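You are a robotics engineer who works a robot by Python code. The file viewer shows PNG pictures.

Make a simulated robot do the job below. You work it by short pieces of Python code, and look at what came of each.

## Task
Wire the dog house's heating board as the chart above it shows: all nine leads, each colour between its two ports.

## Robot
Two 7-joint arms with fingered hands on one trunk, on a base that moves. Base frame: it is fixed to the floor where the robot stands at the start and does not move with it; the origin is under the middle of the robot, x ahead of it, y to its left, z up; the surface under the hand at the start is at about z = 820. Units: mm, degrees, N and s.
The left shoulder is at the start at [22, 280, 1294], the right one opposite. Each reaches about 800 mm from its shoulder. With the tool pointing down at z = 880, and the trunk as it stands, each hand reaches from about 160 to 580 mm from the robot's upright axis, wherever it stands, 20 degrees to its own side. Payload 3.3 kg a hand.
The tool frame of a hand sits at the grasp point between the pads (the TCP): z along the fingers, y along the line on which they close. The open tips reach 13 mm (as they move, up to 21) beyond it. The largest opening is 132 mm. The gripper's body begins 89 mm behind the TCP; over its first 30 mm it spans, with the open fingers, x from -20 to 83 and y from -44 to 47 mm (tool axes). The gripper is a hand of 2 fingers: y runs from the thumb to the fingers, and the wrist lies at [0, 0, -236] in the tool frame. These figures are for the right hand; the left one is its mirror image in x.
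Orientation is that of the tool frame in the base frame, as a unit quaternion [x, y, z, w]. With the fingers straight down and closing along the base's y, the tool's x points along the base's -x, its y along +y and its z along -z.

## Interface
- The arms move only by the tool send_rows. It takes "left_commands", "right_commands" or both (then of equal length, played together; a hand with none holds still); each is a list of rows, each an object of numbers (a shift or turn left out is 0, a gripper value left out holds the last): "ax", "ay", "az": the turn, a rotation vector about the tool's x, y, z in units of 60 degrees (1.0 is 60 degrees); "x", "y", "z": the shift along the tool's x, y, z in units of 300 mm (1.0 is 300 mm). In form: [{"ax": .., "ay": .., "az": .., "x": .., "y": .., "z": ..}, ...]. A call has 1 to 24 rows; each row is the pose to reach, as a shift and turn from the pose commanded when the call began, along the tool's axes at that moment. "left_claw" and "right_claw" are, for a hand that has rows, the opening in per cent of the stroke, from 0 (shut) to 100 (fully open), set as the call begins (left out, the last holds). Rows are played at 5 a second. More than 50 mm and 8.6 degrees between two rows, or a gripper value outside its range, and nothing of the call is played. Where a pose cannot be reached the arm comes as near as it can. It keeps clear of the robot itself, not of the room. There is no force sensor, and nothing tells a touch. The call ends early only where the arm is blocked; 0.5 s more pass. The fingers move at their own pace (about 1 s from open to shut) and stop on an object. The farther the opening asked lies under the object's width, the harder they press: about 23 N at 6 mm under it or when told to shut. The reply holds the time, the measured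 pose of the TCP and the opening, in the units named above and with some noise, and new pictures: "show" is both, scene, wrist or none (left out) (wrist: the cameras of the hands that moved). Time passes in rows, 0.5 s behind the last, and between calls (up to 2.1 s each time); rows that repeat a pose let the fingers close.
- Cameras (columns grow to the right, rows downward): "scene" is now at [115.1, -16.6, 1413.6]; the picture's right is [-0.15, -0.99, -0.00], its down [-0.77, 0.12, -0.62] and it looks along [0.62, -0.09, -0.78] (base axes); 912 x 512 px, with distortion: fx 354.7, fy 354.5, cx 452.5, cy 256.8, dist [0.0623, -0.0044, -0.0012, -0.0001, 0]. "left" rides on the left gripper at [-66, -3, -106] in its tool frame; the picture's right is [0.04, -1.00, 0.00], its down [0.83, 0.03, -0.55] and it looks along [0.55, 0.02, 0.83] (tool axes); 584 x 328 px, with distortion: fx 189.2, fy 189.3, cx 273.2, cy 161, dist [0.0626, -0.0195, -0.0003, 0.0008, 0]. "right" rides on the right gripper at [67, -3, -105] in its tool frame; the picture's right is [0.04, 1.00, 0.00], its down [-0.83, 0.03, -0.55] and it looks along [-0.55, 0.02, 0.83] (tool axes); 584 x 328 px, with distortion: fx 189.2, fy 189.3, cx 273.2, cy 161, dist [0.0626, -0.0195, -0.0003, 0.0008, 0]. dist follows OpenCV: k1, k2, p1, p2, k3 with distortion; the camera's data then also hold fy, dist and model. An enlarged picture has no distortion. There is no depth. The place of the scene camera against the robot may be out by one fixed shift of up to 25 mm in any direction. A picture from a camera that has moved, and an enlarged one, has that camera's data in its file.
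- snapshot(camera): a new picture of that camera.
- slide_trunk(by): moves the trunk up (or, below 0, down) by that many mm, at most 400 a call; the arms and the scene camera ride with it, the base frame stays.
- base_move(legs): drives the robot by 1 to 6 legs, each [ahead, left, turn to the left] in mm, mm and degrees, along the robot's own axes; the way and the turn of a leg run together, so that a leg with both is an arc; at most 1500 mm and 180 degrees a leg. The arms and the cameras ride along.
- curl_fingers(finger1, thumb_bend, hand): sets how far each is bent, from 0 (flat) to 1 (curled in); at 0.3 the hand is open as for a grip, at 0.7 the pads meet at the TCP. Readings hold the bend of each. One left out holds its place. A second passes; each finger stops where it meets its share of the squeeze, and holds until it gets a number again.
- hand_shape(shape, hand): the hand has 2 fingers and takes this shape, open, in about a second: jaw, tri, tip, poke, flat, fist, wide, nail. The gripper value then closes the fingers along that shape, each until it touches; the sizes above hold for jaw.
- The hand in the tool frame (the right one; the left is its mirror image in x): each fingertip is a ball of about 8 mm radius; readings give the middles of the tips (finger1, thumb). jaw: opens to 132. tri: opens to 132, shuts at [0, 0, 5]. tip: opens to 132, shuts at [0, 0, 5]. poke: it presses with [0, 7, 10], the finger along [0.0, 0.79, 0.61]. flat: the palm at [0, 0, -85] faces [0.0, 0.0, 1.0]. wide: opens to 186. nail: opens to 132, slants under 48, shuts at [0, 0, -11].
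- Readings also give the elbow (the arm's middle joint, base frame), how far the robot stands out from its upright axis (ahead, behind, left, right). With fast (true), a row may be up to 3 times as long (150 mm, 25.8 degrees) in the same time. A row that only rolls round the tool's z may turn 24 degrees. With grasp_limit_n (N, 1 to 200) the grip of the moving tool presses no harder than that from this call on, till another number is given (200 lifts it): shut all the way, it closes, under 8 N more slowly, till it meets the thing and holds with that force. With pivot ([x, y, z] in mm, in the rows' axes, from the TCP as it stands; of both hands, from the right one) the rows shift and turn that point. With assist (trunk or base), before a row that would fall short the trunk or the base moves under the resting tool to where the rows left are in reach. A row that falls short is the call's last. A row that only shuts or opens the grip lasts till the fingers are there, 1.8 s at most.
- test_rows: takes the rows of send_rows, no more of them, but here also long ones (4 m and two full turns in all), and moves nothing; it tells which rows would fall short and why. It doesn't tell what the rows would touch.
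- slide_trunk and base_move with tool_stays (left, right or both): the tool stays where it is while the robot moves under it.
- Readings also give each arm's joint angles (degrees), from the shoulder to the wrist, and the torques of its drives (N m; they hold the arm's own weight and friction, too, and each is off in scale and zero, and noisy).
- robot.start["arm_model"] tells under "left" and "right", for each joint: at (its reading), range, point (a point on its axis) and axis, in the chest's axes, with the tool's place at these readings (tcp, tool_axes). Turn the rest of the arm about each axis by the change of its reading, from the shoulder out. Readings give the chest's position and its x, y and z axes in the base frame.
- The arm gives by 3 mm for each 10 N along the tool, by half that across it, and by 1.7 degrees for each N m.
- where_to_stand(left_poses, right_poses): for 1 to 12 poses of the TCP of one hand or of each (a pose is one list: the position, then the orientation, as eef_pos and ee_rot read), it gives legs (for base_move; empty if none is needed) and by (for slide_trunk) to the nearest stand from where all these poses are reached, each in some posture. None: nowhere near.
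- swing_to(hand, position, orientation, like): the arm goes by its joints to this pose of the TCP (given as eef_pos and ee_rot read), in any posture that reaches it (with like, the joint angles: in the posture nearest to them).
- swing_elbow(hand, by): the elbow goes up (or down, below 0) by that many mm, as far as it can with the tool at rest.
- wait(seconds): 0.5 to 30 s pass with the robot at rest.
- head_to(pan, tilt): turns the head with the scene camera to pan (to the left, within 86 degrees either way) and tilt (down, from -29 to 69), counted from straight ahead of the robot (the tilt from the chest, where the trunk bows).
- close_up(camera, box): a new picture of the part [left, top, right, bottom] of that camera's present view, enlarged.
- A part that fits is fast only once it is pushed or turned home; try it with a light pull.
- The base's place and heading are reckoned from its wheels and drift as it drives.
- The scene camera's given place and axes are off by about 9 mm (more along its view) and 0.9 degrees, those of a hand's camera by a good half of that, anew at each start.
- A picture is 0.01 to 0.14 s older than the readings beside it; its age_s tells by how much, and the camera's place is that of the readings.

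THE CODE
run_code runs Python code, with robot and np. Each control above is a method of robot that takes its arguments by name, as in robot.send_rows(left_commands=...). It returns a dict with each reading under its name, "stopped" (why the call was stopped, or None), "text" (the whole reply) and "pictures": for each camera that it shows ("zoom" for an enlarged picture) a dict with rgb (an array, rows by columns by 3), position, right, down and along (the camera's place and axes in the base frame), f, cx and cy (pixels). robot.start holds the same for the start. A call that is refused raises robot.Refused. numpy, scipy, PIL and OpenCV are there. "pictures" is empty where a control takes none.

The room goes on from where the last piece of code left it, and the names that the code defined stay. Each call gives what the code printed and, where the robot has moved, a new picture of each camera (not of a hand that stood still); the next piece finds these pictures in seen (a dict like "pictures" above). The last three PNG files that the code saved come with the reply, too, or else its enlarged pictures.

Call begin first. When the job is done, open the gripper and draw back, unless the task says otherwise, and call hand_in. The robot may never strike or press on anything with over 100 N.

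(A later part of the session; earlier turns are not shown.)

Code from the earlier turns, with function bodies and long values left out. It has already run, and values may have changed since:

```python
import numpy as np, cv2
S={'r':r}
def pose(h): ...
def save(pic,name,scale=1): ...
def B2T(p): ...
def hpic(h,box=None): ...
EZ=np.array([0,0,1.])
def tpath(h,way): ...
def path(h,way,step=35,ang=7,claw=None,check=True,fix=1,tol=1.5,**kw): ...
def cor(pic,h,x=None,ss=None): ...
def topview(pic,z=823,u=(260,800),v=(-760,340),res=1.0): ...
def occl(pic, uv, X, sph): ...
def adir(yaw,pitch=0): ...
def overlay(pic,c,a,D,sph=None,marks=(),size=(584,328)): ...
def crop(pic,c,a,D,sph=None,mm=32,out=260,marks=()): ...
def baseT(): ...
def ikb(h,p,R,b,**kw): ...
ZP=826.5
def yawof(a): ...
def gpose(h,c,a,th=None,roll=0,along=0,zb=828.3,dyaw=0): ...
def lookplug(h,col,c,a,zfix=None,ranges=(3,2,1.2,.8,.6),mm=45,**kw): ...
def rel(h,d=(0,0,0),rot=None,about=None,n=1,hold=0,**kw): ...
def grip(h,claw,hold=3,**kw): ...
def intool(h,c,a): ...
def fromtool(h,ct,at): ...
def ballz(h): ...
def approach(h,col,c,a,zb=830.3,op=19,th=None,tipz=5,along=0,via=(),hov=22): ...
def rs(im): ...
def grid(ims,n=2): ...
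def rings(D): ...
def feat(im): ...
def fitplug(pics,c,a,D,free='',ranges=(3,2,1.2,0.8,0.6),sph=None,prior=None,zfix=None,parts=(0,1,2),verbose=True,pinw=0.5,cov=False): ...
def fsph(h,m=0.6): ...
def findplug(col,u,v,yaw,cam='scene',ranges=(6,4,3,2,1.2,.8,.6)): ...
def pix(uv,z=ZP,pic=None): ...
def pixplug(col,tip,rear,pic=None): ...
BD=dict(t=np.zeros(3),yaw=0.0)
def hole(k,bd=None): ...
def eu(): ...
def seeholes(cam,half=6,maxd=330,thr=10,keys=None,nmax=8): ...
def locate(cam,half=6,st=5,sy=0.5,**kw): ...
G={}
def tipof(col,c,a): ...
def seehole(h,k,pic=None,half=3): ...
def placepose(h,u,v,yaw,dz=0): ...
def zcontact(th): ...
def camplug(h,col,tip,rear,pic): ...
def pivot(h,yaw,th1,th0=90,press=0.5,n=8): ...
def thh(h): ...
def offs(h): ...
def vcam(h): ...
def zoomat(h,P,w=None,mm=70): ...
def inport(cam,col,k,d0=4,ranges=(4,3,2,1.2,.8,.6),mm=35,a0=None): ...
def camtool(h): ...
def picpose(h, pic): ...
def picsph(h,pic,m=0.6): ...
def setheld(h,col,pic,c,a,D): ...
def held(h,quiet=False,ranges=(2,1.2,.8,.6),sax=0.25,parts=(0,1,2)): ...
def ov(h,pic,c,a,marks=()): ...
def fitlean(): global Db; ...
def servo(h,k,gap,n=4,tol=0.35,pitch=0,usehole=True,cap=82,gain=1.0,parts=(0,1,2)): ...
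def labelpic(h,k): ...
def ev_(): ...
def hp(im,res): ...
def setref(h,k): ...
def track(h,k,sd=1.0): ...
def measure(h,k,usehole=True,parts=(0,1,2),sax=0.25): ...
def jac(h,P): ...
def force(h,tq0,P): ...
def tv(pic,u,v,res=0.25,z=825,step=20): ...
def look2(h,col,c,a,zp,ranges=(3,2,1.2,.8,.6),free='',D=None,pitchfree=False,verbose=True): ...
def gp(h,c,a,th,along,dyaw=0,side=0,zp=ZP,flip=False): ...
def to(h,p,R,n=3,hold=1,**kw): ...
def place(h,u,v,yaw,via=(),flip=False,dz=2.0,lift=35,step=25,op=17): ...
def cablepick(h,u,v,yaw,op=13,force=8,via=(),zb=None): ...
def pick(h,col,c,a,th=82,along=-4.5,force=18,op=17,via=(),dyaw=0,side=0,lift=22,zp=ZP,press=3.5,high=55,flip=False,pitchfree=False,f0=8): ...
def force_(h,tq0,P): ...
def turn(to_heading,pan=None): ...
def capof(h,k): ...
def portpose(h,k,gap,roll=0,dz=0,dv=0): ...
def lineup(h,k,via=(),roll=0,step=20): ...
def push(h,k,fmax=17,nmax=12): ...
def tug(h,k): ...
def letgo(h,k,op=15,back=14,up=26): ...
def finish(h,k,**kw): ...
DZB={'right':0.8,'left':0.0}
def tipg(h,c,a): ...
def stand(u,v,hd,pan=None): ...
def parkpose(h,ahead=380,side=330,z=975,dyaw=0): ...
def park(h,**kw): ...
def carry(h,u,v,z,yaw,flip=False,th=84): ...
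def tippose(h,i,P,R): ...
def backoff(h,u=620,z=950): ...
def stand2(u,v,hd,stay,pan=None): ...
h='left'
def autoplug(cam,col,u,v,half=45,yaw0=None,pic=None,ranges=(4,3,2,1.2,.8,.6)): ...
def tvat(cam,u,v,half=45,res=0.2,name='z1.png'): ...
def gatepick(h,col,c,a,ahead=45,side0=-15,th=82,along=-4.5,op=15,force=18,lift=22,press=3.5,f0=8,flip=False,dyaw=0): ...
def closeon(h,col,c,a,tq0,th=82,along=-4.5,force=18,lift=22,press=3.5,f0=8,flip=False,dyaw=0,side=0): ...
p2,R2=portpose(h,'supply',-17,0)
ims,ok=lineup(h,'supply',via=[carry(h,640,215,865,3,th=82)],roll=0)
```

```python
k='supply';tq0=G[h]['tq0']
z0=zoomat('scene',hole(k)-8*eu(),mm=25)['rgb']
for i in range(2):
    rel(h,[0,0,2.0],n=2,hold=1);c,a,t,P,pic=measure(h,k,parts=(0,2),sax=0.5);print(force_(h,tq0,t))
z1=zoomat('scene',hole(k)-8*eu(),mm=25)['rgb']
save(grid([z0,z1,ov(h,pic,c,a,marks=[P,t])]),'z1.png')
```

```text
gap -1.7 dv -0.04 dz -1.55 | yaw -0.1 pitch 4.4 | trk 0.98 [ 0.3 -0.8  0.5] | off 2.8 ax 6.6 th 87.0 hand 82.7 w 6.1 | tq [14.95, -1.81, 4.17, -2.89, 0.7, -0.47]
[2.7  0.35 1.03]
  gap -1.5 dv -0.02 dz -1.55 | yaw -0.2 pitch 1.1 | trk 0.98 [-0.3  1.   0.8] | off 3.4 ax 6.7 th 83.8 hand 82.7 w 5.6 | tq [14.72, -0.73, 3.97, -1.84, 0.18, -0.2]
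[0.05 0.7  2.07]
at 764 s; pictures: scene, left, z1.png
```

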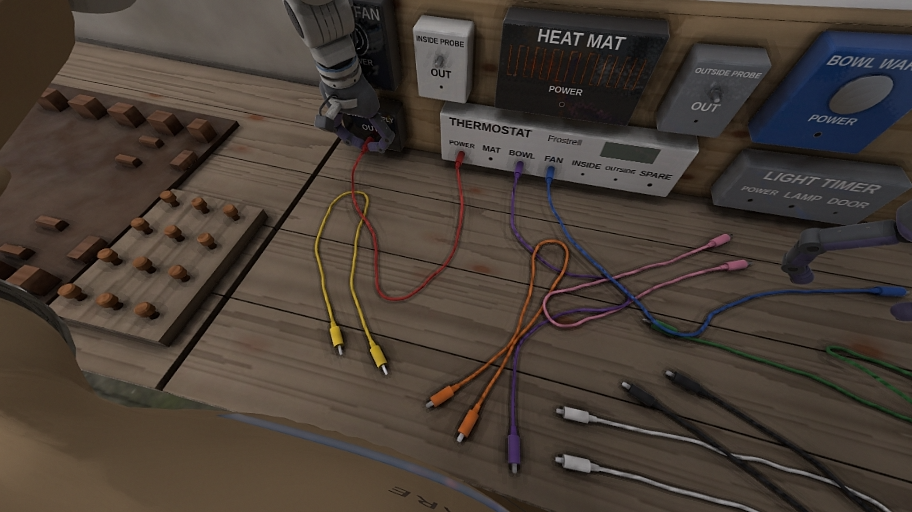

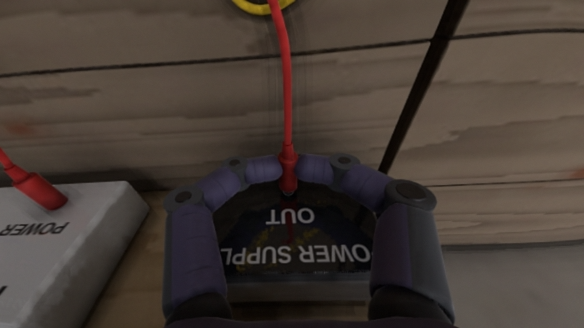

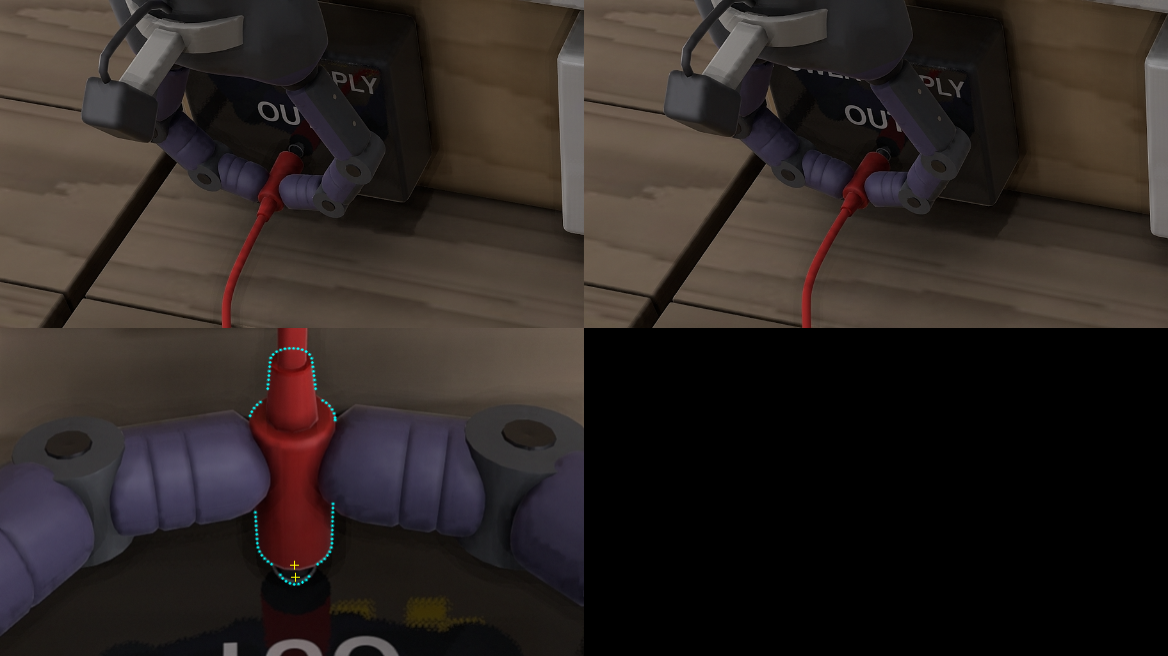

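```python
finish(h,'supply')
```

```text
gap -1.6 dv 0.01 dz -1.67 | yaw -0.3 pitch 1.5 | trk 0.98 [-0.  0. -0.] | off 3.5 ax 6.8 th 84.2 hand 82.7 w 5.6 | tq [14.72, -0.73, 3.97, -1.84, 0.18, -0.2]
  gap -2.4 dv -0.07 dz -1.27 | yaw -0.3 pitch 0.1 | trk 0.97 [1.2 0.  0.2] | off 3.4 ax 6.6 th 83.0 hand 82.8 w 5.8 | tq [15.3, -1.92, 4.44, -3.14, 1.16, -0.83]
      F [ 4.99 -0.33 -1.62]
  gap -3.5 dv -0.02 dz -1.63 | yaw 0.1 pitch 1.2 | trk 0.97 [-0.9 -0.4 -0.3] | off 3.5 ax 6.4 th 84.1 hand 82.9 w 5.9 | tq [16.0, -2.03, 4.84, -3.7, 1.72, -1.14]
      F [ 7.39 -0.51 -1.61]
  gap -5.0 dv -0.06 dz -1.52 | yaw 0.4 pitch 2.4 | trk 0.98 [-0.3 -0.4 -0.1] | off 3.9 ax 6.3 th 85.4 hand 82.9 w 5.9 | tq [17.03, -2.22, 5.33, -4.37, 2.54, -1.6]
      F [10.86 -0.67 -1.75]
  gap -9.0 dv -0.23 dz -0.04 | yaw 0.0 pitch -1.2 | trk 0.98 [-1.1  1.  -1.4] | off 4.0 ax 6.5 th 82.1 hand 83.2 w 5.8 | tq [17.26, -1.55, 4.62, -4.37, 2.08, -1.46]
      F [ 8.92  0.27 -0.81]
  gap -9.7 dv -0.23 dz 0.08 | yaw -0.1 pitch 1.3 | trk 0.97 [ 1.4 -0.5  1.6] | off 4.5 ax 6.3 th 84.6 hand 83.2 w 5.8 | tq [18.22, -1.64, 4.77, -5.27, 2.84, -2.3]
      F [13.53  1.16 -1.51]
  gap -11.2 dv -0.34 dz 0.86 | yaw 0.4 pitch 4.1 | trk 0.98 [ 0.   0.5 -0.4] | off 6.8 ax 5.1 th 87.5 hand 83.2 w 5.9 | tq [19.29, -1.89, 5.22, -5.76, 3.67, -2.5]
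      F [16.29  0.51 -1.44]
  gap -11.8 dv -0.30 dz 1.09 | yaw 0.2 pitch 5.4 | trk 0.98 [-0.4 -1.2 -1.6] | off 7.9 ax 4.7 th 88.8 hand 83.2 w 5.9 | tq [19.23, -2.49, 5.34, -5.98, 3.91, -2.36]
      F [16.71 -0.34 -2.04]
  gap -9.9 dv -0.29 dz 0.22 | yaw 0.3 pitch 2.0 | trk 0.98 [ 0.3 -0.4  2.4] | off 6.2 ax 4.8 th 85.1 hand 83.0 w 6.1 | tq [13.68, -0.39, 2.83, -1.69, -0.71, 0.42]
tug F -3.8 moved 1.9
NOT SEATED
at 773 s; pictures: scene, left, z1.png
```

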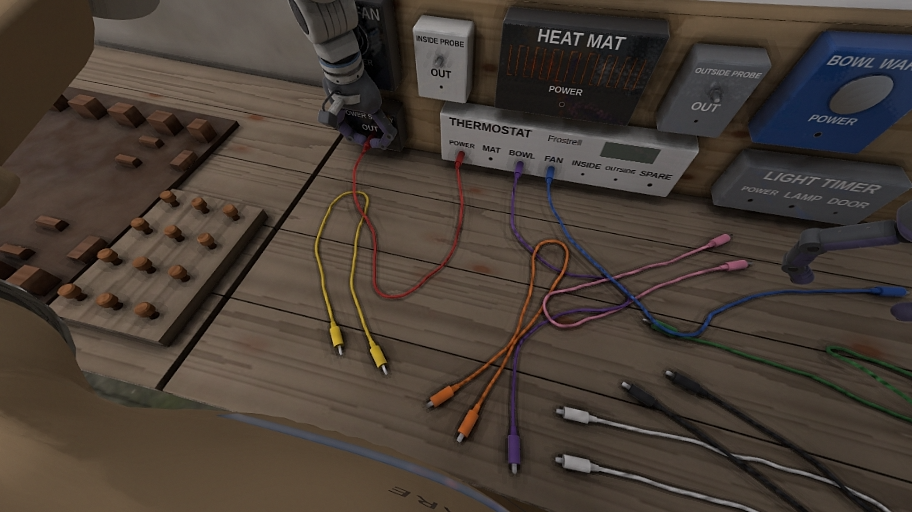

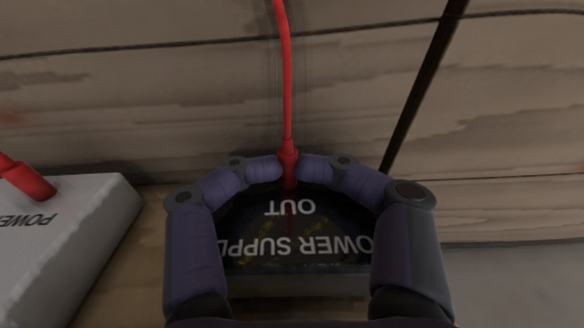

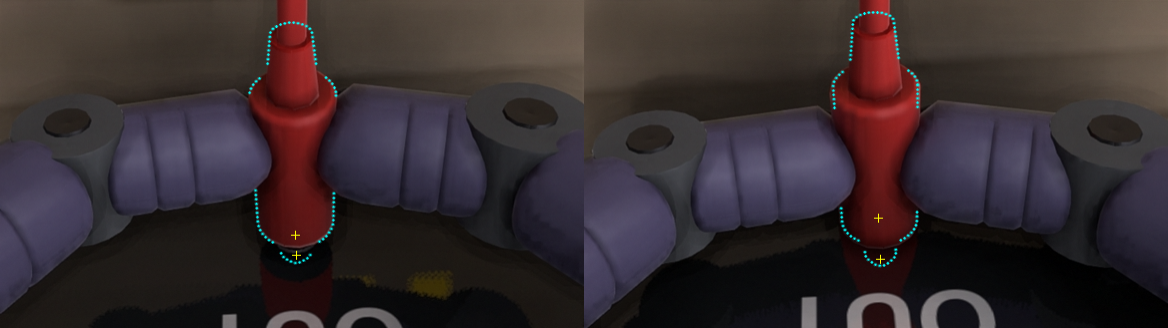

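```python
letgo(h,k)
i1=zoomat(h,hole(k)-12*eu(),mm=45)['rgb']
backoff(h,u=600)
locate('scene',half=9)
r1=inport('scene','red',k,d0=0.5,mm=25);r2=inport(h,'red',k,d0=0.5,mm=35)
save(grid([i1,r1[4]['rgb'],r2[4]['rgb'],r1[3]]),'z1.png')
```

```text
board [ 0.92  4.68 -0.15] yaw 0.43 {'heat': 0.34, 'iprobe': 0.26, 'oprobe': 0.04, 'vent': 0.18, 'MAT': 0.13, 'INSIDE': 0.21, 'OUTSIDE': 0.29, 'warmer': 0.22}
red supply body-face gap -0.3 yaw 0.4 pitch 0.3
red supply body-face gap -0.2 yaw -0.1 pitch -0.0
at 777 s; pictures: scene, left, z1.png
```

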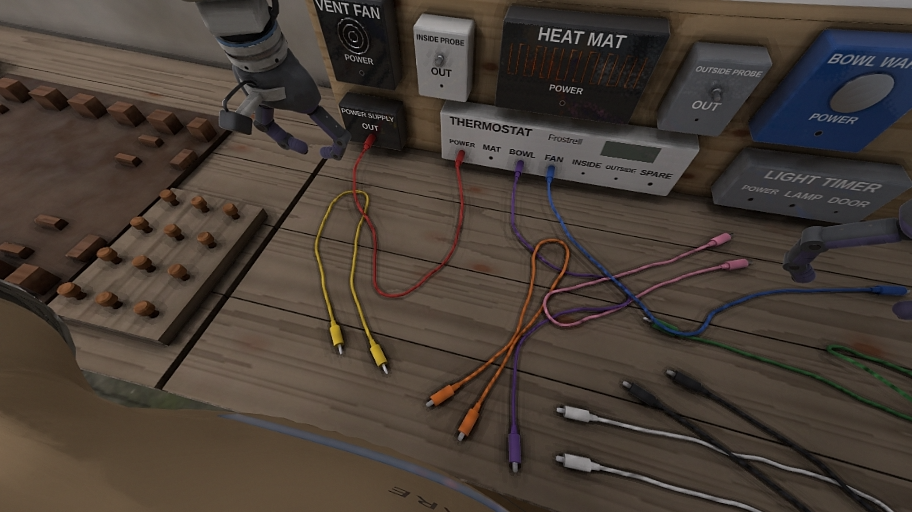

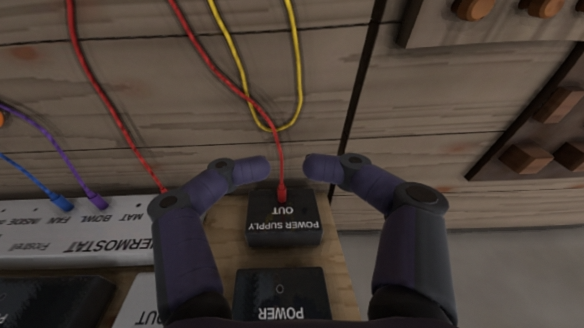

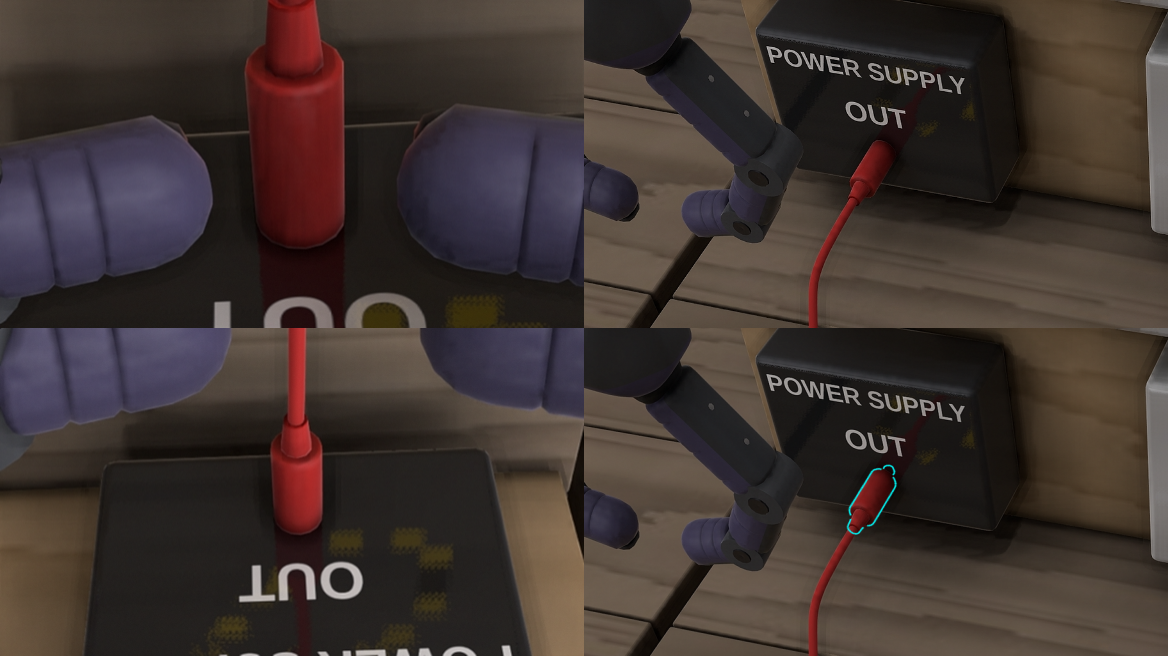

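```python
DZB['left']=-1.0
def push(h,k,fmax=17,nmax=16):
    g=G[h];Lp=g['D']['Lp'];c,a,t,P,pic=measure(h,k);tq0=np.array(S['r'][h+'_joint torques']);ims=[];ax0=offs(h)[1];last=9;ok=False;adv=0
    pit=lambda a:np.degrees(np.arcsin(a[2]));yw=lambda a:yawof(a)-BD['yaw'];p0=pit(a);y0=yw(a);cont=False;F_=np.zeros(3)
    for i in range(nmax):
        d=P-t;gap=d@eu();lat=d-gap*eu();st=2.2 if gap>-3 or gap<-Lp+5 else 3.2;L=14+Lp+offs(h)[1]
        cont=cont or gap<-1 or (gap<2 and (abs(pit(a)-p0)>2.2 or abs(yw(a)-y0)>2 or F_[0]>2))
        m=0.7*lat if not cont else np.zeros(3)
        if cont and gap>-4.5:
            e=pit(a)-min(max(p0,0),1.5)
            if abs(e)>2:m=m+EZ*L*np.radians(e)*0.7
            if abs(yw(a))>2:m=m+ev_()*L*np.radians(yw(a))*0.7
            if abs(e)>4.5:st=0.5
        rel(h,st*eu()+m,n=2,hold=1);adv+=st
        c,a,t,P,pic=measure(h,k,parts=(0,2),sax=0.5);F_=force_(h,tq0,t);gap=(P-t)@eu();print('      F',F_);im=ov(h,pic,c,a,marks=[P,t])
        if i==1:ims.append(im)
        if gap>-2.5 and F_[0]>8:print('blocked at the mouth');break
        if gap<-Lp+1.0 and (last-gap<0.8 or last<-Lp) and F_[0]>13:ok=True;break
        if offs(h)[1]<ax0-3 or abs(pit(a))>12 or abs(yw(a))>8:print('slipping');break
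        if F_[0]>fmax+6:print('force limit');break
        last=gap
    g['tq0']=tq0;g['gap']=gap;g['F']=F_[0];ims.append(im);return ims,ok
park('left',ahead=330,side=340)
c,a_,im=pixplug('orange',(427,406),(456,388))
h='right'
p,R=gp(h,c,a_,82,-4.5)
for b in [(100,-70,25),(80,-70,25),(80,-70,35),(60,-70,20),(110,-70,35)]:
    o=ikb(h,p,R,b,n=3);print(b,o[0],o[1],o[2].round(0),o[3].round(0))
save(im,'z1.png')
```

```text
fit c [353.74 -29.57 826.5 ] yaw 137.5 pitch -0.0 {} n 213 inl 1.00
(100, -70, 25) 0.0 24.0 [  96.    7. -113.  119.  -60.   -6.   -4.] [ 508. -200. 1198.]
(80, -70, 25) 0.0 24.0 [  96.   10. -113.  116.  -60.   -4.   -9.] [ 492. -212. 1198.]
(80, -70, 35) 0.0 17.0 [  96.   18. -114.  127.  -61.  -11.    2.] [ 530. -178. 1195.]
(60, -70, 20) 0.0 24.0 [  96.    7. -113.  108.  -60.    0.  -18.] [ 454. -233. 1198.]
(110, -70, 35) 0.0 14.0 [  96.   13. -115.  130.  -61.  -13.   10.] [ 548. -151. 1196.]
at 778 s; pictures: scene, left, z1.png
```

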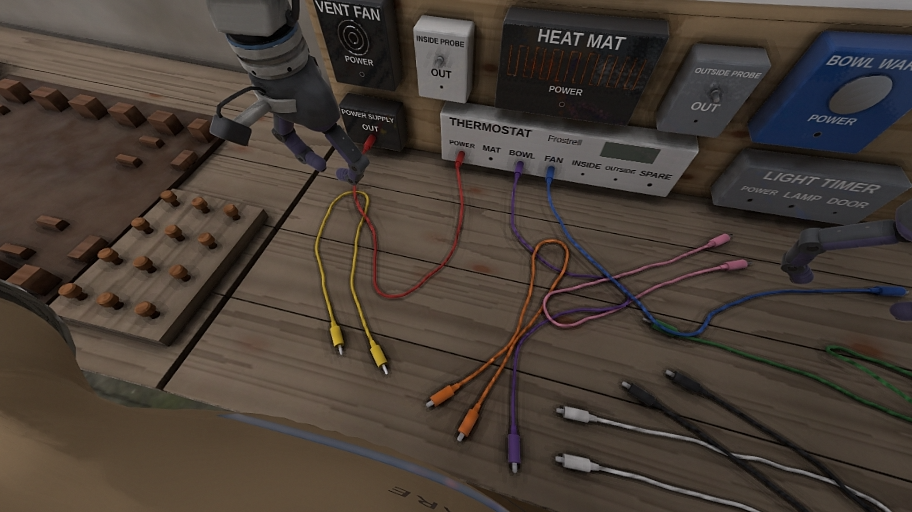

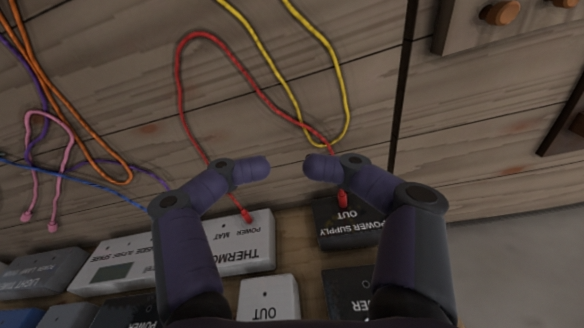

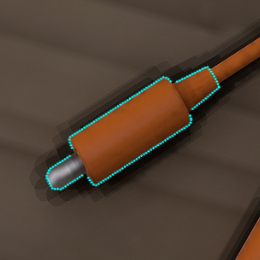

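```python
def gdown(h,col,c,a,along,side=0,th=82,op=16,via=(),flip=False,dyaw=0,press=1.0):
    kw=dict(flip=flip,dyaw=dyaw);p,R=gp(h,c,a,th,along,side=side,**kw);way=list(via)+[(p+[0,0,55],R),(p+[0,0,24],R)]
    ok,t=tpath(h,way+[(p,R)])
    if not ok:print(t);raise RuntimeError('reach')
    if S['r'][h+'_width']>45:path(h,way[:-1],claw=28,fix=0,check=False);way=way[-1:]
    path(h,way,claw=op,fix=0,check=False);rel(h,hold=2)
    c,a,D,pic,im0=look2(h,col,c,a,ZP,ranges=(5,4,3,2,1.2,.8,.6))
    p,R=gp(h,c,a,th,along,side=side,**kw);to(h,p+[0,0,9],R,n=2);G.setdefault(h,{});GQ[h]=np.array(S['r'][h+'_joint torques'])
    to(h,p-[0,0,press],R,n=3);print('F',force_(h,GQ[h],p))
    c,a,D,pic,im1=look2(h,col,c,a,ZP);return c,a,[im0,im1]
def gmove(h,col,c,a,along,side=0,th=82,flip=False,dyaw=0,follow=0,press=0.3):
    p,R=gp(h,c,a,th,along,side=side,flip=flip,dyaw=dyaw);p0,R0=pose(h)
    to(h,p-[0,0,press],R,n=int(max(2,np.linalg.norm(p-p0)/6,np.degrees((R*R0.inv()).magnitude())/4)));print('F',force_(h,GQ[h],p))
    c=c+follow*np.cross(EZ,adir(yawof(a)))
    c,a,D,pic,im=look2(h,col,c,a,ZP,ranges=(7,5,4,3,2,1.2,.8,.6));return c,a,[im]
GQ={}
stand(95,-75,27,pan=-27)
locate('scene',half=9)
c,a_,im=findplug('orange',354,-30,137.5)
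c,a_,ims=gdown(h,'orange',c,a_,along=12,side=2,via=[carry(h,400,-80,930,80)])
c,a_,i2=gmove(h,'orange',c,a_,along=8,side=-20,follow=-14)
save(grid(ims+i2),'z1.png')
```

```text
base [ 88.1 -76.5  27.1] None
board [-0.31 -1.5  -0.  ] yaw -0.02 {'iprobe': 0.15, 'oprobe': 0.21, 'vent': 0.12, 'MAT': 0.33, 'INSIDE': 0.17, 'OUTSIDE': 0.17, 'warmer': 0.29, 'SPARE': 0.23}
fit c [354.48 -32.06 826.5 ] yaw 136.9 pitch -0.0 {} n 213 inl 1.00
fit c [353.75 -31.29 826.5 ] yaw 136.7 pitch -0.1 {} n 182 inl 0.99
F [-0.19 -0.7   0.85]
fit c [352.96 -31.23 826.52] yaw 136.7 pitch 0.1 {} n 173 inl 0.98
F [ 0.88 -0.78  2.55]
fit c [363.3  -20.99 826.54] yaw 126.7 pitch 0.4 {} n 152 inl 0.93
at 791 s; pictures: scene, right, left, z1.png
```

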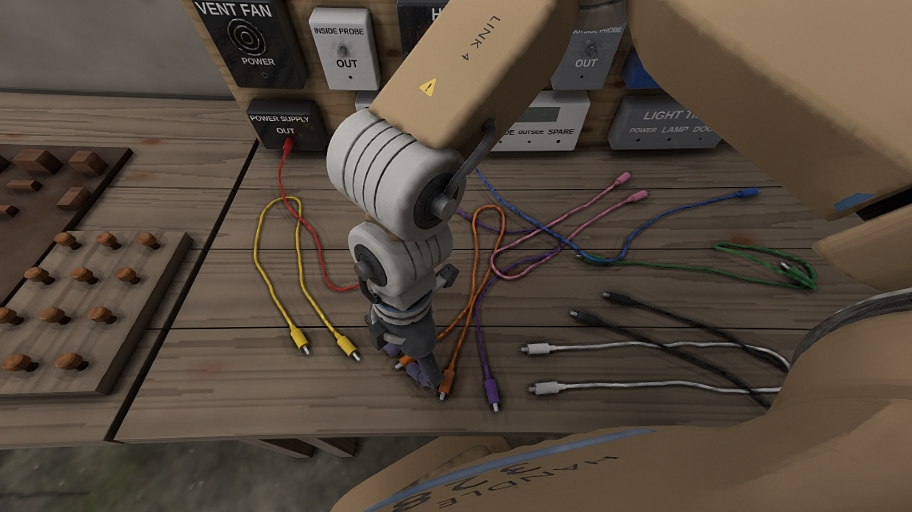

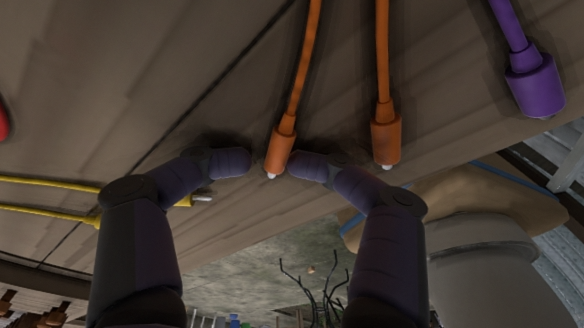

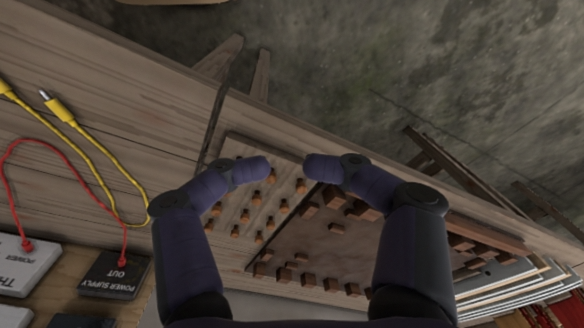

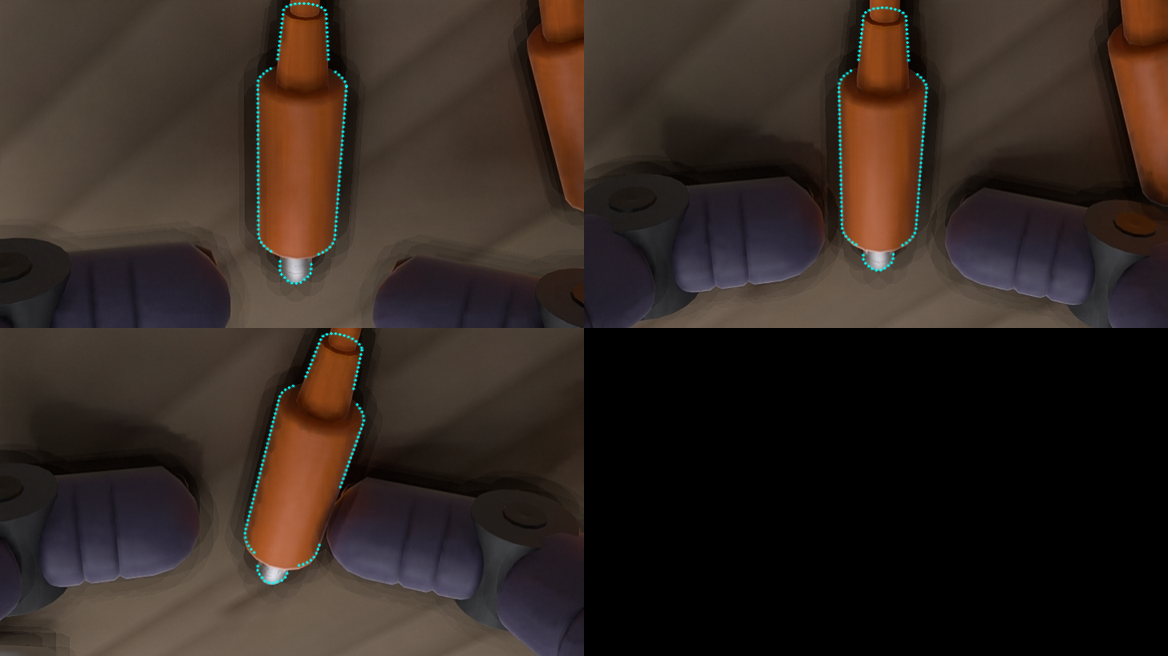

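```python
def closeon(h,col,c,a,tq0=None,th=82,along=-4.5,force=18,lift=22,press=3.0,f0=8,flip=False,dyaw=0,side=0):
    tq0=GQ[h] if tq0 is None else tq0
    p,R=gp(h,c,a,th,along,flip=flip,dyaw=dyaw,side=side);F_=force_(h,tq0,p)
    to(h,p-[0,0,press if F_[2]>-4 else press*0.5],R,n=2);F_=force_(h,tq0,p)
    if F_[2]>-3.5:rel(h,[0,0,-1.8],hold=1);F_=force_(h,tq0,p)
    print('down: err',B2T(pose(h)[0]-p),'F',F_)
    grip(h,0,hold=3,grasp_limit_n=f0)
    c,a,D,pic,im2=look2(h,col,c,a,ZP,verbose=True,free='R r1 r2');setheld(h,col,pic,c,a,D);print('closed: off %.1f ax %.1f w %.1f'%(*offs(h),S['r'][h+'_width']))
    rel(h,[0,0,lift+press],n=4,hold=0)
    if force!=f0:grip(h,0,hold=2,grasp_limit_n=force)
    c,a,pic=held(h);return [im2,ov(h,pic,c,a)]
c,a_,i1=gmove(h,'orange',c,a_,along=-4.5)
ims=closeon(h,'orange',c,a_)
save(grid(i1+ims),'z1.png')
```

```text
F [ 0.03 -2.57  2.93]
fit c [361.76 -23.44 826.53] yaw 128.3 pitch 0.3 {} n 158 inl 0.95
down: err [-0.85  1.83 -0.39] F [ 0.2  -6.61 -3.88]
fit c [362.76 -22.75 826.5 ] yaw 128.5 pitch -0.1 {'R': 6.42, 'r1': 3.9, 'r2': 2.95} n 122 inl 0.89
closed: off -0.9 ax 2.6 w 12.7
  held: off 1.2 ax 2.7 y -0.1 th 82.2 yawrel 0.3 w 8.1
at 797 s; pictures: scene, right, z1.png
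```

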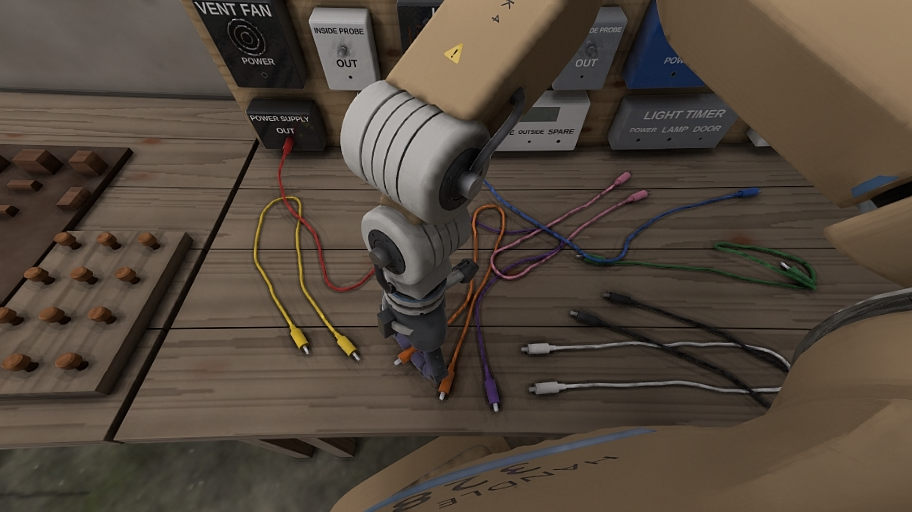

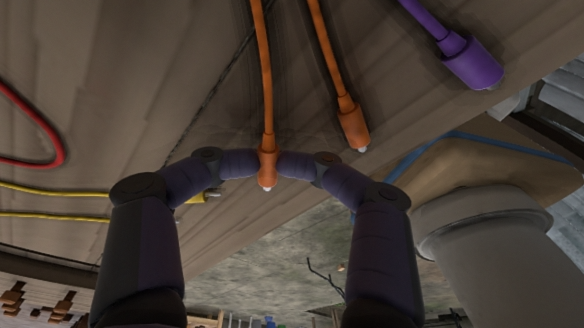

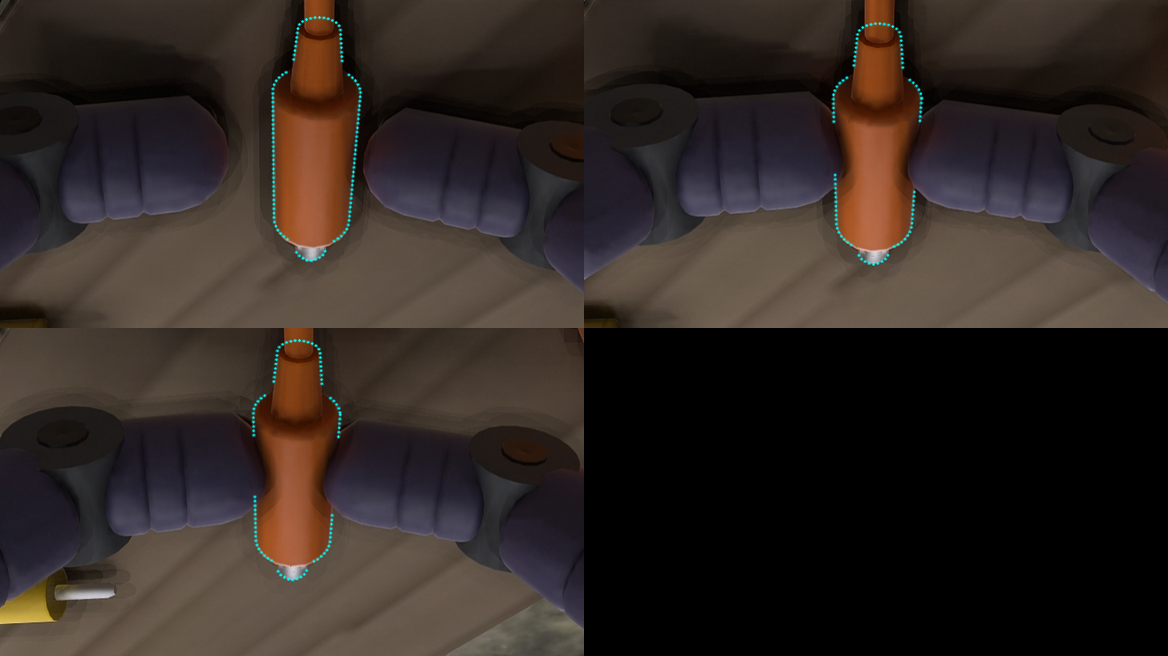

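```python
path(h,[carry(h,385,-5,875,100),carry(h,450,5,895,50),carry(h,510,0,895,20)],step=20,ang=8,fix=0)
stand(138,-105,34,pan=-30)
locate('scene',half=9)
ims,ok=lineup(h,'MAT',via=[carry(h,640,-6,872,0,th=82)],roll=0)
save(grid(ims),'z1.png');print(ok)
```

```text
base [ 141.9 -102.    33.4] None
board [-0.67 -2.6  -0.09] yaw -0.15 {'heat': 0.26, 'oprobe': 0.16, 'INSIDE': 0.15, 'vent': 0.21, 'MAT': 0.22, 'warmer': 0.22, 'OUTSIDE': 0.13, 'SPARE': 0.19}
  held: off 1.3 ax 2.9 y 0.1 th 82.6 yawrel 0.3 w 7.9
board [-0.32 -0.82  2.09] yaw -0.15 {'MAT': 0.01, 'INSIDE': 0.01}
  gap 30.7 dv -0.18 dz -1.58 | yaw 0.2 pitch 1.4 | hole | off 1.2 ax 2.9 th 82.6 hand 81.3 w 7.9 | tq [19.9, -0.46, 3.13, -2.29, -0.07, -0.19]
  gap 16.8 dv -0.38 dz -0.04 | yaw 0.2 pitch 0.8 | hole | off 1.5 ax 3.0 th 82.1 hand 81.3 w 7.9 | tq [20.61, -0.18, 2.76, -2.66, -0.07, -0.15]
board [-1.05 -2.84  1.69] yaw -0.14 {'MAT': 0.02, 'INSIDE': 0.03}
  gap 16.0 dv -0.30 dz 0.43 | yaw 0.2 pitch 0.9 | trk 1.00 [ 0.  0. -0.] | off 1.5 ax 3.0 th 82.2 hand 81.3 w 7.9 | tq [20.61, -0.18, 2.76, -2.66, -0.07, -0.15]
  gap 2.5 dv -0.32 dz 0.96 | yaw 0.3 pitch 1.5 | trk 0.99 [-0.5  0.4 -1.7] | off 1.6 ax 3.0 th 82.4 hand 80.9 w 7.9 | tq [20.89, -0.2, 2.7, -2.99, -0.13, -0.22]
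  gap 3.2 dv -0.05 dz 0.44 | yaw 0.2 pitch 1.5 | trk 0.98 [ 1.   0.1 -0.1] | off 1.6 ax 3.1 th 82.3 hand 80.9 w 7.9 | tq [20.62, -0.16, 2.52, -3.04, -0.11, -0.17]
  gap 1.9 dv -0.01 dz -0.47 | yaw 0.3 pitch 1.4 | trk 0.98 [0.2 1.3 1.1] | off 1.6 ax 3.1 th 82.4 hand 81.0 w 7.9 | tq [19.85, -0.8, 2.36, -3.56, 0.06, -0.08]
  gap 2.6 dv 0.08 dz -0.09 | yaw 0.2 pitch 1.5 | trk 0.99 [-0.9 -1.4  0.6] | off 1.6 ax 3.1 th 82.4 hand 80.9 w 7.9 | tq [20.59, -0.17, 2.37, -3.27, -0.06, -0.09]
True
at 809 s; pictures: scene, right, left, z1.png
```

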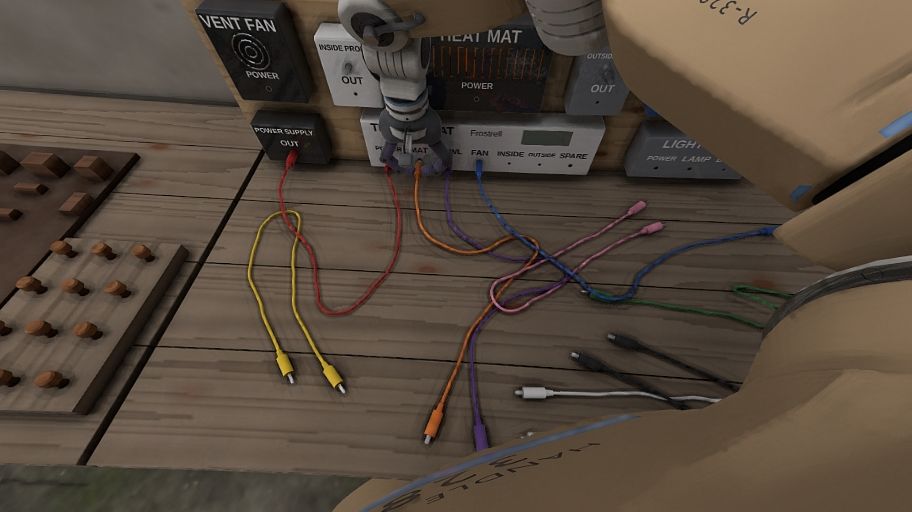

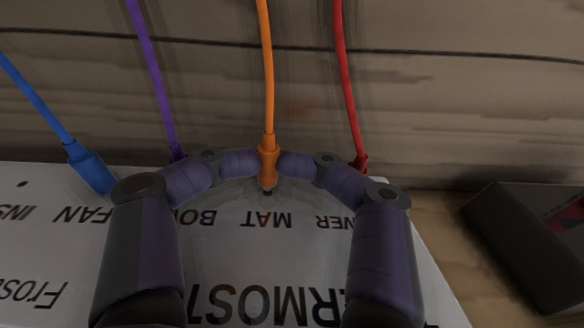

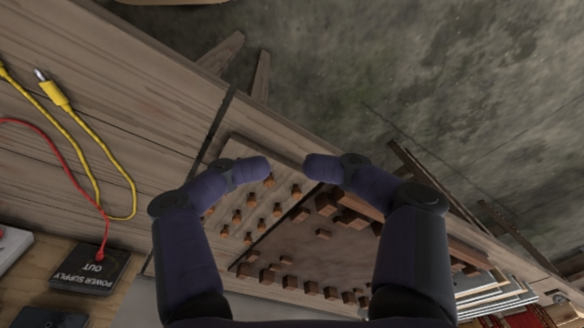

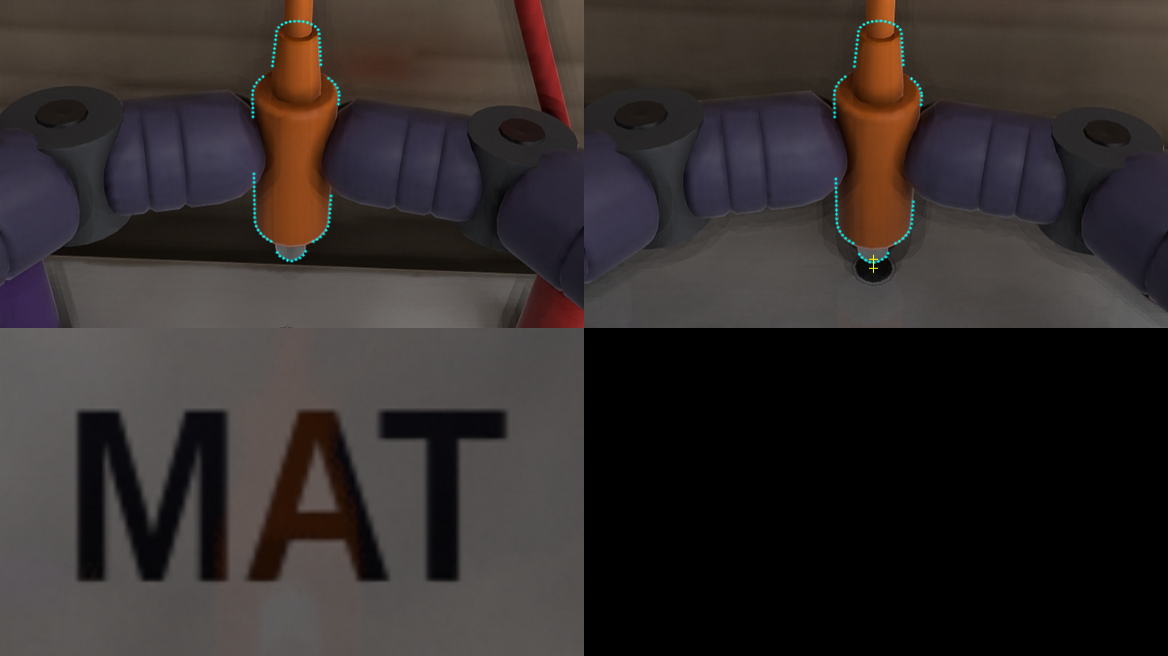

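```python
def reoff(h,target):
    g=G[h];cam=np.array([67,-3,-105.]) if h=='right' else np.array([-66,-3,-106.]);ct0=g['ct'].copy();o0=offs(h)[0]
    g['ct']=cam+(ct0-cam)*1.01;o1=offs(h)[0];s=1+0.01*(target-o0)/(o1-o0);g['ct']=cam+(ct0-cam)*s;g['ax']=offs(h)[1];print('reoff: scale %.3f off %.1f ax %.1f'%(s,*offs(h)))
k='MAT'
reoff(h,offs(h)[0]+2.1)
im=servo(h,k,2.5,n=4,gain=.8,tol=.4,cap=capof(h,k))
finish(h,k)
```

```text
reoff: scale 1.025 off 3.7 ax 5.1
  gap 0.4 dv 0.10 dz 1.26 | yaw 0.3 pitch 4.5 | trk 1.00 [-0.1 -0.   0. ] | off 4.5 ax 5.0 th 85.4 hand 80.9 w 7.9 | tq [20.59, -0.17, 2.37, -3.27, -0.06, -0.09]
  gap 2.5 dv 1.10 dz -0.03 | yaw -0.3 pitch 3.1 | trk 0.99 [ 0.6 -0.1 -0.2] | off 4.6 ax 5.0 th 85.6 hand 82.5 w 7.9 | tq [20.75, -0.19, 2.55, -3.02, -0.04, -0.14]
  gap 1.8 dv -0.81 dz 0.62 | yaw -0.3 pitch 3.1 | trk 0.99 [ 0.6  0.7 -2. ] | off 4.6 ax 5.0 th 85.6 hand 82.5 w 7.9 | tq [20.03, -0.78, 2.14, -3.63, 0.09, -0.03]
  gap 2.7 dv -0.71 dz 0.46 | yaw -0.4 pitch 3.2 | trk 0.98 [-1.1 -0.1  1.6] | off 4.6 ax 5.0 th 85.6 hand 82.5 w 7.9 | tq [20.03, -0.1, 2.44, -3.04, 0.06, -0.14]
  gap 1.8 dv 0.97 dz -0.39 | yaw -0.3 pitch 3.1 | trk 0.99 [0.5 0.7 0. ] | off 4.6 ax 5.0 th 85.6 hand 82.5 w 7.9 | tq [20.76, -0.27, 2.44, -2.97, -0.06, -0.09]
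  gap 1.8 dv 0.98 dz -0.43 | yaw -0.3 pitch 3.2 | trk 0.99 [ 0. -0. -0.] | off 4.6 ax 5.0 th 85.7 hand 82.5 w 7.9 | tq [20.76, -0.27, 2.44, -2.97, -0.06, -0.09]
  gap 0.5 dv 0.66 dz -0.11 | yaw -0.2 pitch 3.2 | trk 0.98 [ 0.6 -1.6 -0.5] | off 4.6 ax 5.0 th 85.7 hand 82.5 w 7.9 | tq [20.29, -0.39, 2.42, -2.93, -0.01, -0.21]
      F [ 0.57  0.19 -0.89]
  gap -1.3 dv -1.23 dz -0.55 | yaw -0.2 pitch 3.0 | trk 0.96 [-0.1 -0.3  1.1] | off 4.4 ax 4.9 th 85.5 hand 82.5 w 7.9 | tq [20.18, -0.75, 2.22, -3.59, 0.04, -0.14]
      F [ 0.71  0.3  -1.11]
  gap -2.7 dv -0.29 dz 0.28 | yaw -2.1 pitch -0.3 | trk 0.96 [-0.8  1.6 -1.2] | off 4.2 ax 4.7 th 82.2 hand 82.5 w 7.3 | tq [21.52, 0.01, 2.02, -4.35, 0.41, -0.73]
      F [ 3.29  0.91 -0.24]
  gap -4.6 dv -0.22 dz 0.16 | yaw -2.3 pitch 0.9 | trk 0.96 [ 0.1 -0.6 -0.7] | off 4.0 ax 4.3 th 83.4 hand 82.5 w 7.1 | tq [21.61, -0.04, 1.46, -5.46, 0.8, -1.08]
      F [ 5.77  1.69 -1.48]
  gap -5.2 dv -0.25 dz 0.35 | yaw -2.4 pitch 2.0 | trk 0.97 [ 0.  -0.2  1. ] | off 4.1 ax 4.3 th 84.6 hand 82.5 w 7.1 | tq [22.07, 0.53, 1.26, -6.09, 0.93, -1.69]
      F [ 8.12  1.75 -1.26]
  gap -5.9 dv -0.20 dz 0.24 | yaw -1.5 pitch 1.1 | trk 0.96 [-0.1 -0.1  0.3] | off 4.1 ax 4.1 th 83.7 hand 82.6 w 7.1 | tq [22.77, 1.33, 0.68, -6.97, 0.84, -2.29]
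      F [10.39  1.05 -0.58]
  gap -7.2 dv -0.20 dz 0.37 | yaw -1.1 pitch 0.3 | trk 0.96 [ 0.7  0.5 -0.4] | off 4.3 ax 4.1 th 82.8 hand 82.6 w 7.1 | tq [23.69, 1.71, 0.02, -8.5, 1.06, -3.11]
      F [13.92  1.28 -0.14]
  gap -10.3 dv 0.05 dz 0.44 | yaw -2.1 pitch 1.0 | trk 0.98 [ 0.1  0.4 -0.8] | off 4.2 ax 4.0 th 83.6 hand 82.5 w 7.1 | tq [24.03, 1.54, 0.8, -6.86, 1.11, -2.38]
      F [10.55  1.52  0.99]
  gap -11.2 dv 0.02 dz 0.56 | yaw -1.2 pitch 2.3 | trk 0.97 [1.4 0.3 0.8] | off 4.7 ax 3.7 th 85.0 hand 82.7 w 7.1 | tq [26.16, 1.72, -0.04, -10.06, 2.3, -3.73]
      F [17.57  4.03  1.67]
  gap -9.9 dv -0.07 dz -0.23 | yaw -0.5 pitch 2.1 | trk 0.95 [-1.8 -1.1 -0.9] | off 3.5 ax 4.4 th 84.6 hand 82.4 w 6.8 | tq [17.98, -2.0, 2.84, -1.37, -0.75, 1.65]
tug F -6.9 moved 1.4
NOT SEATED
at 823 s; pictures: scene, right, z1.png
```

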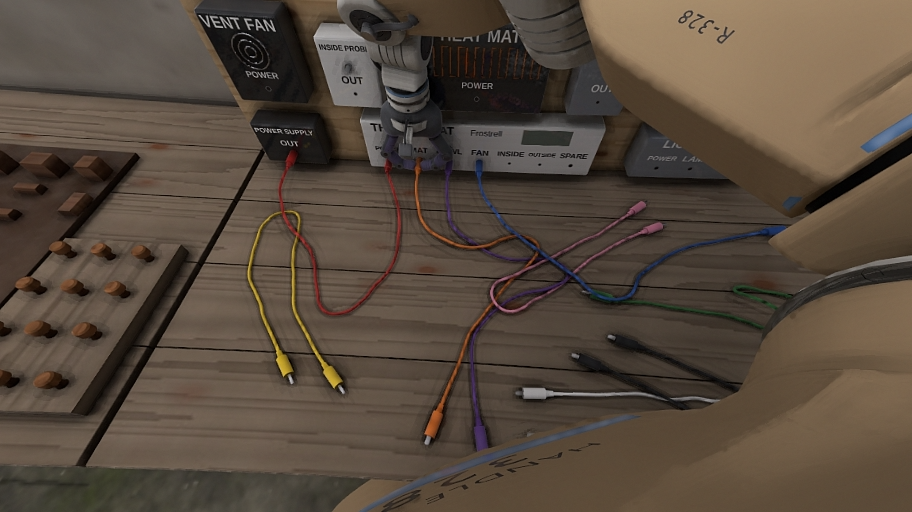

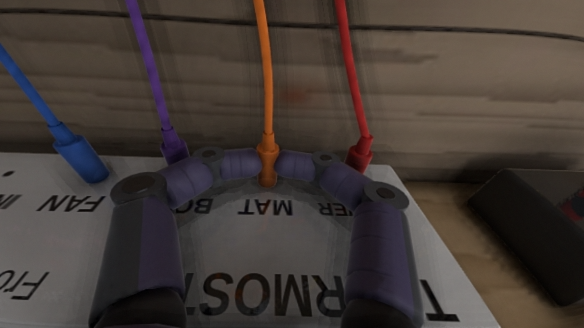

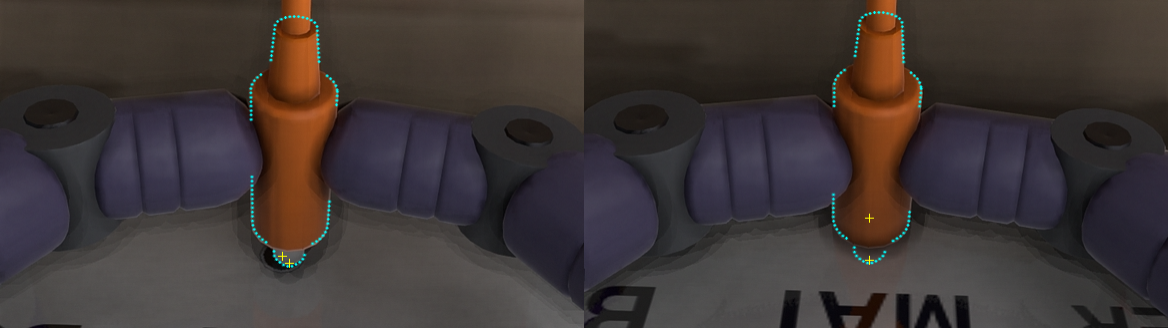

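```python
def tug(h,k):
    g=G[h];tq0=g['tq0'];F=g['F'];Lp=g['D']['Lp']
    for i in range(5):
        rel(h,-np.clip((F+3.0)/3.6,0.9,4.0)*eu(),n=2,hold=1);F=force_(h,tq0,hole(k))[0]
        if F<-1.8:break
    c,a,t,P,pic=measure(h,k,parts=(0,2),sax=0.7);gap=(P-t)@eu();print('tug F %.1f moved %.1f'%(F,gap-g['gap']))
    rel(h,2.5*eu(),n=1,hold=0);return gap-g['gap']<0.8 or gap<-Lp-0.2
rel(h,2.5*eu(),n=2,hold=1);print(force_(h,G[h]['tq0'],hole(k)))
letgo(h,k,op=14)
i1=zoomat(h,hole(k)-12*eu(),mm=60)['rgb']
backoff(h,u=600)
stand(138,-190,12,pan=-25)
locate('scene',half=9)
r1=inport('scene','orange',k,d0=0.5,mm=70)
save(grid([i1,r1[4]['rgb']]),'z1.png')
p=cor(hpic('scene'),'scene');save(topview(p),'z0.png')
```

```text
[ 1.4  -1.73 -0.43]
base [ 140.4 -196.5   12.4] None
board [-0.01  0.23 -0.36] yaw 0.09 {'heat': 0.35, 'warmer': 0.11, 'iprobe': 0.58, 'INSIDE': 0.23, 'SPARE': 1.4, 'LPOWER': 0.02, 'LLAMP': 0.06, 'lamp': 0.55}
orange MAT body-face gap -0.4 yaw -0.0 pitch 1.7
at 831 s; pictures: scene, right, left, z1.png, z0.png
```

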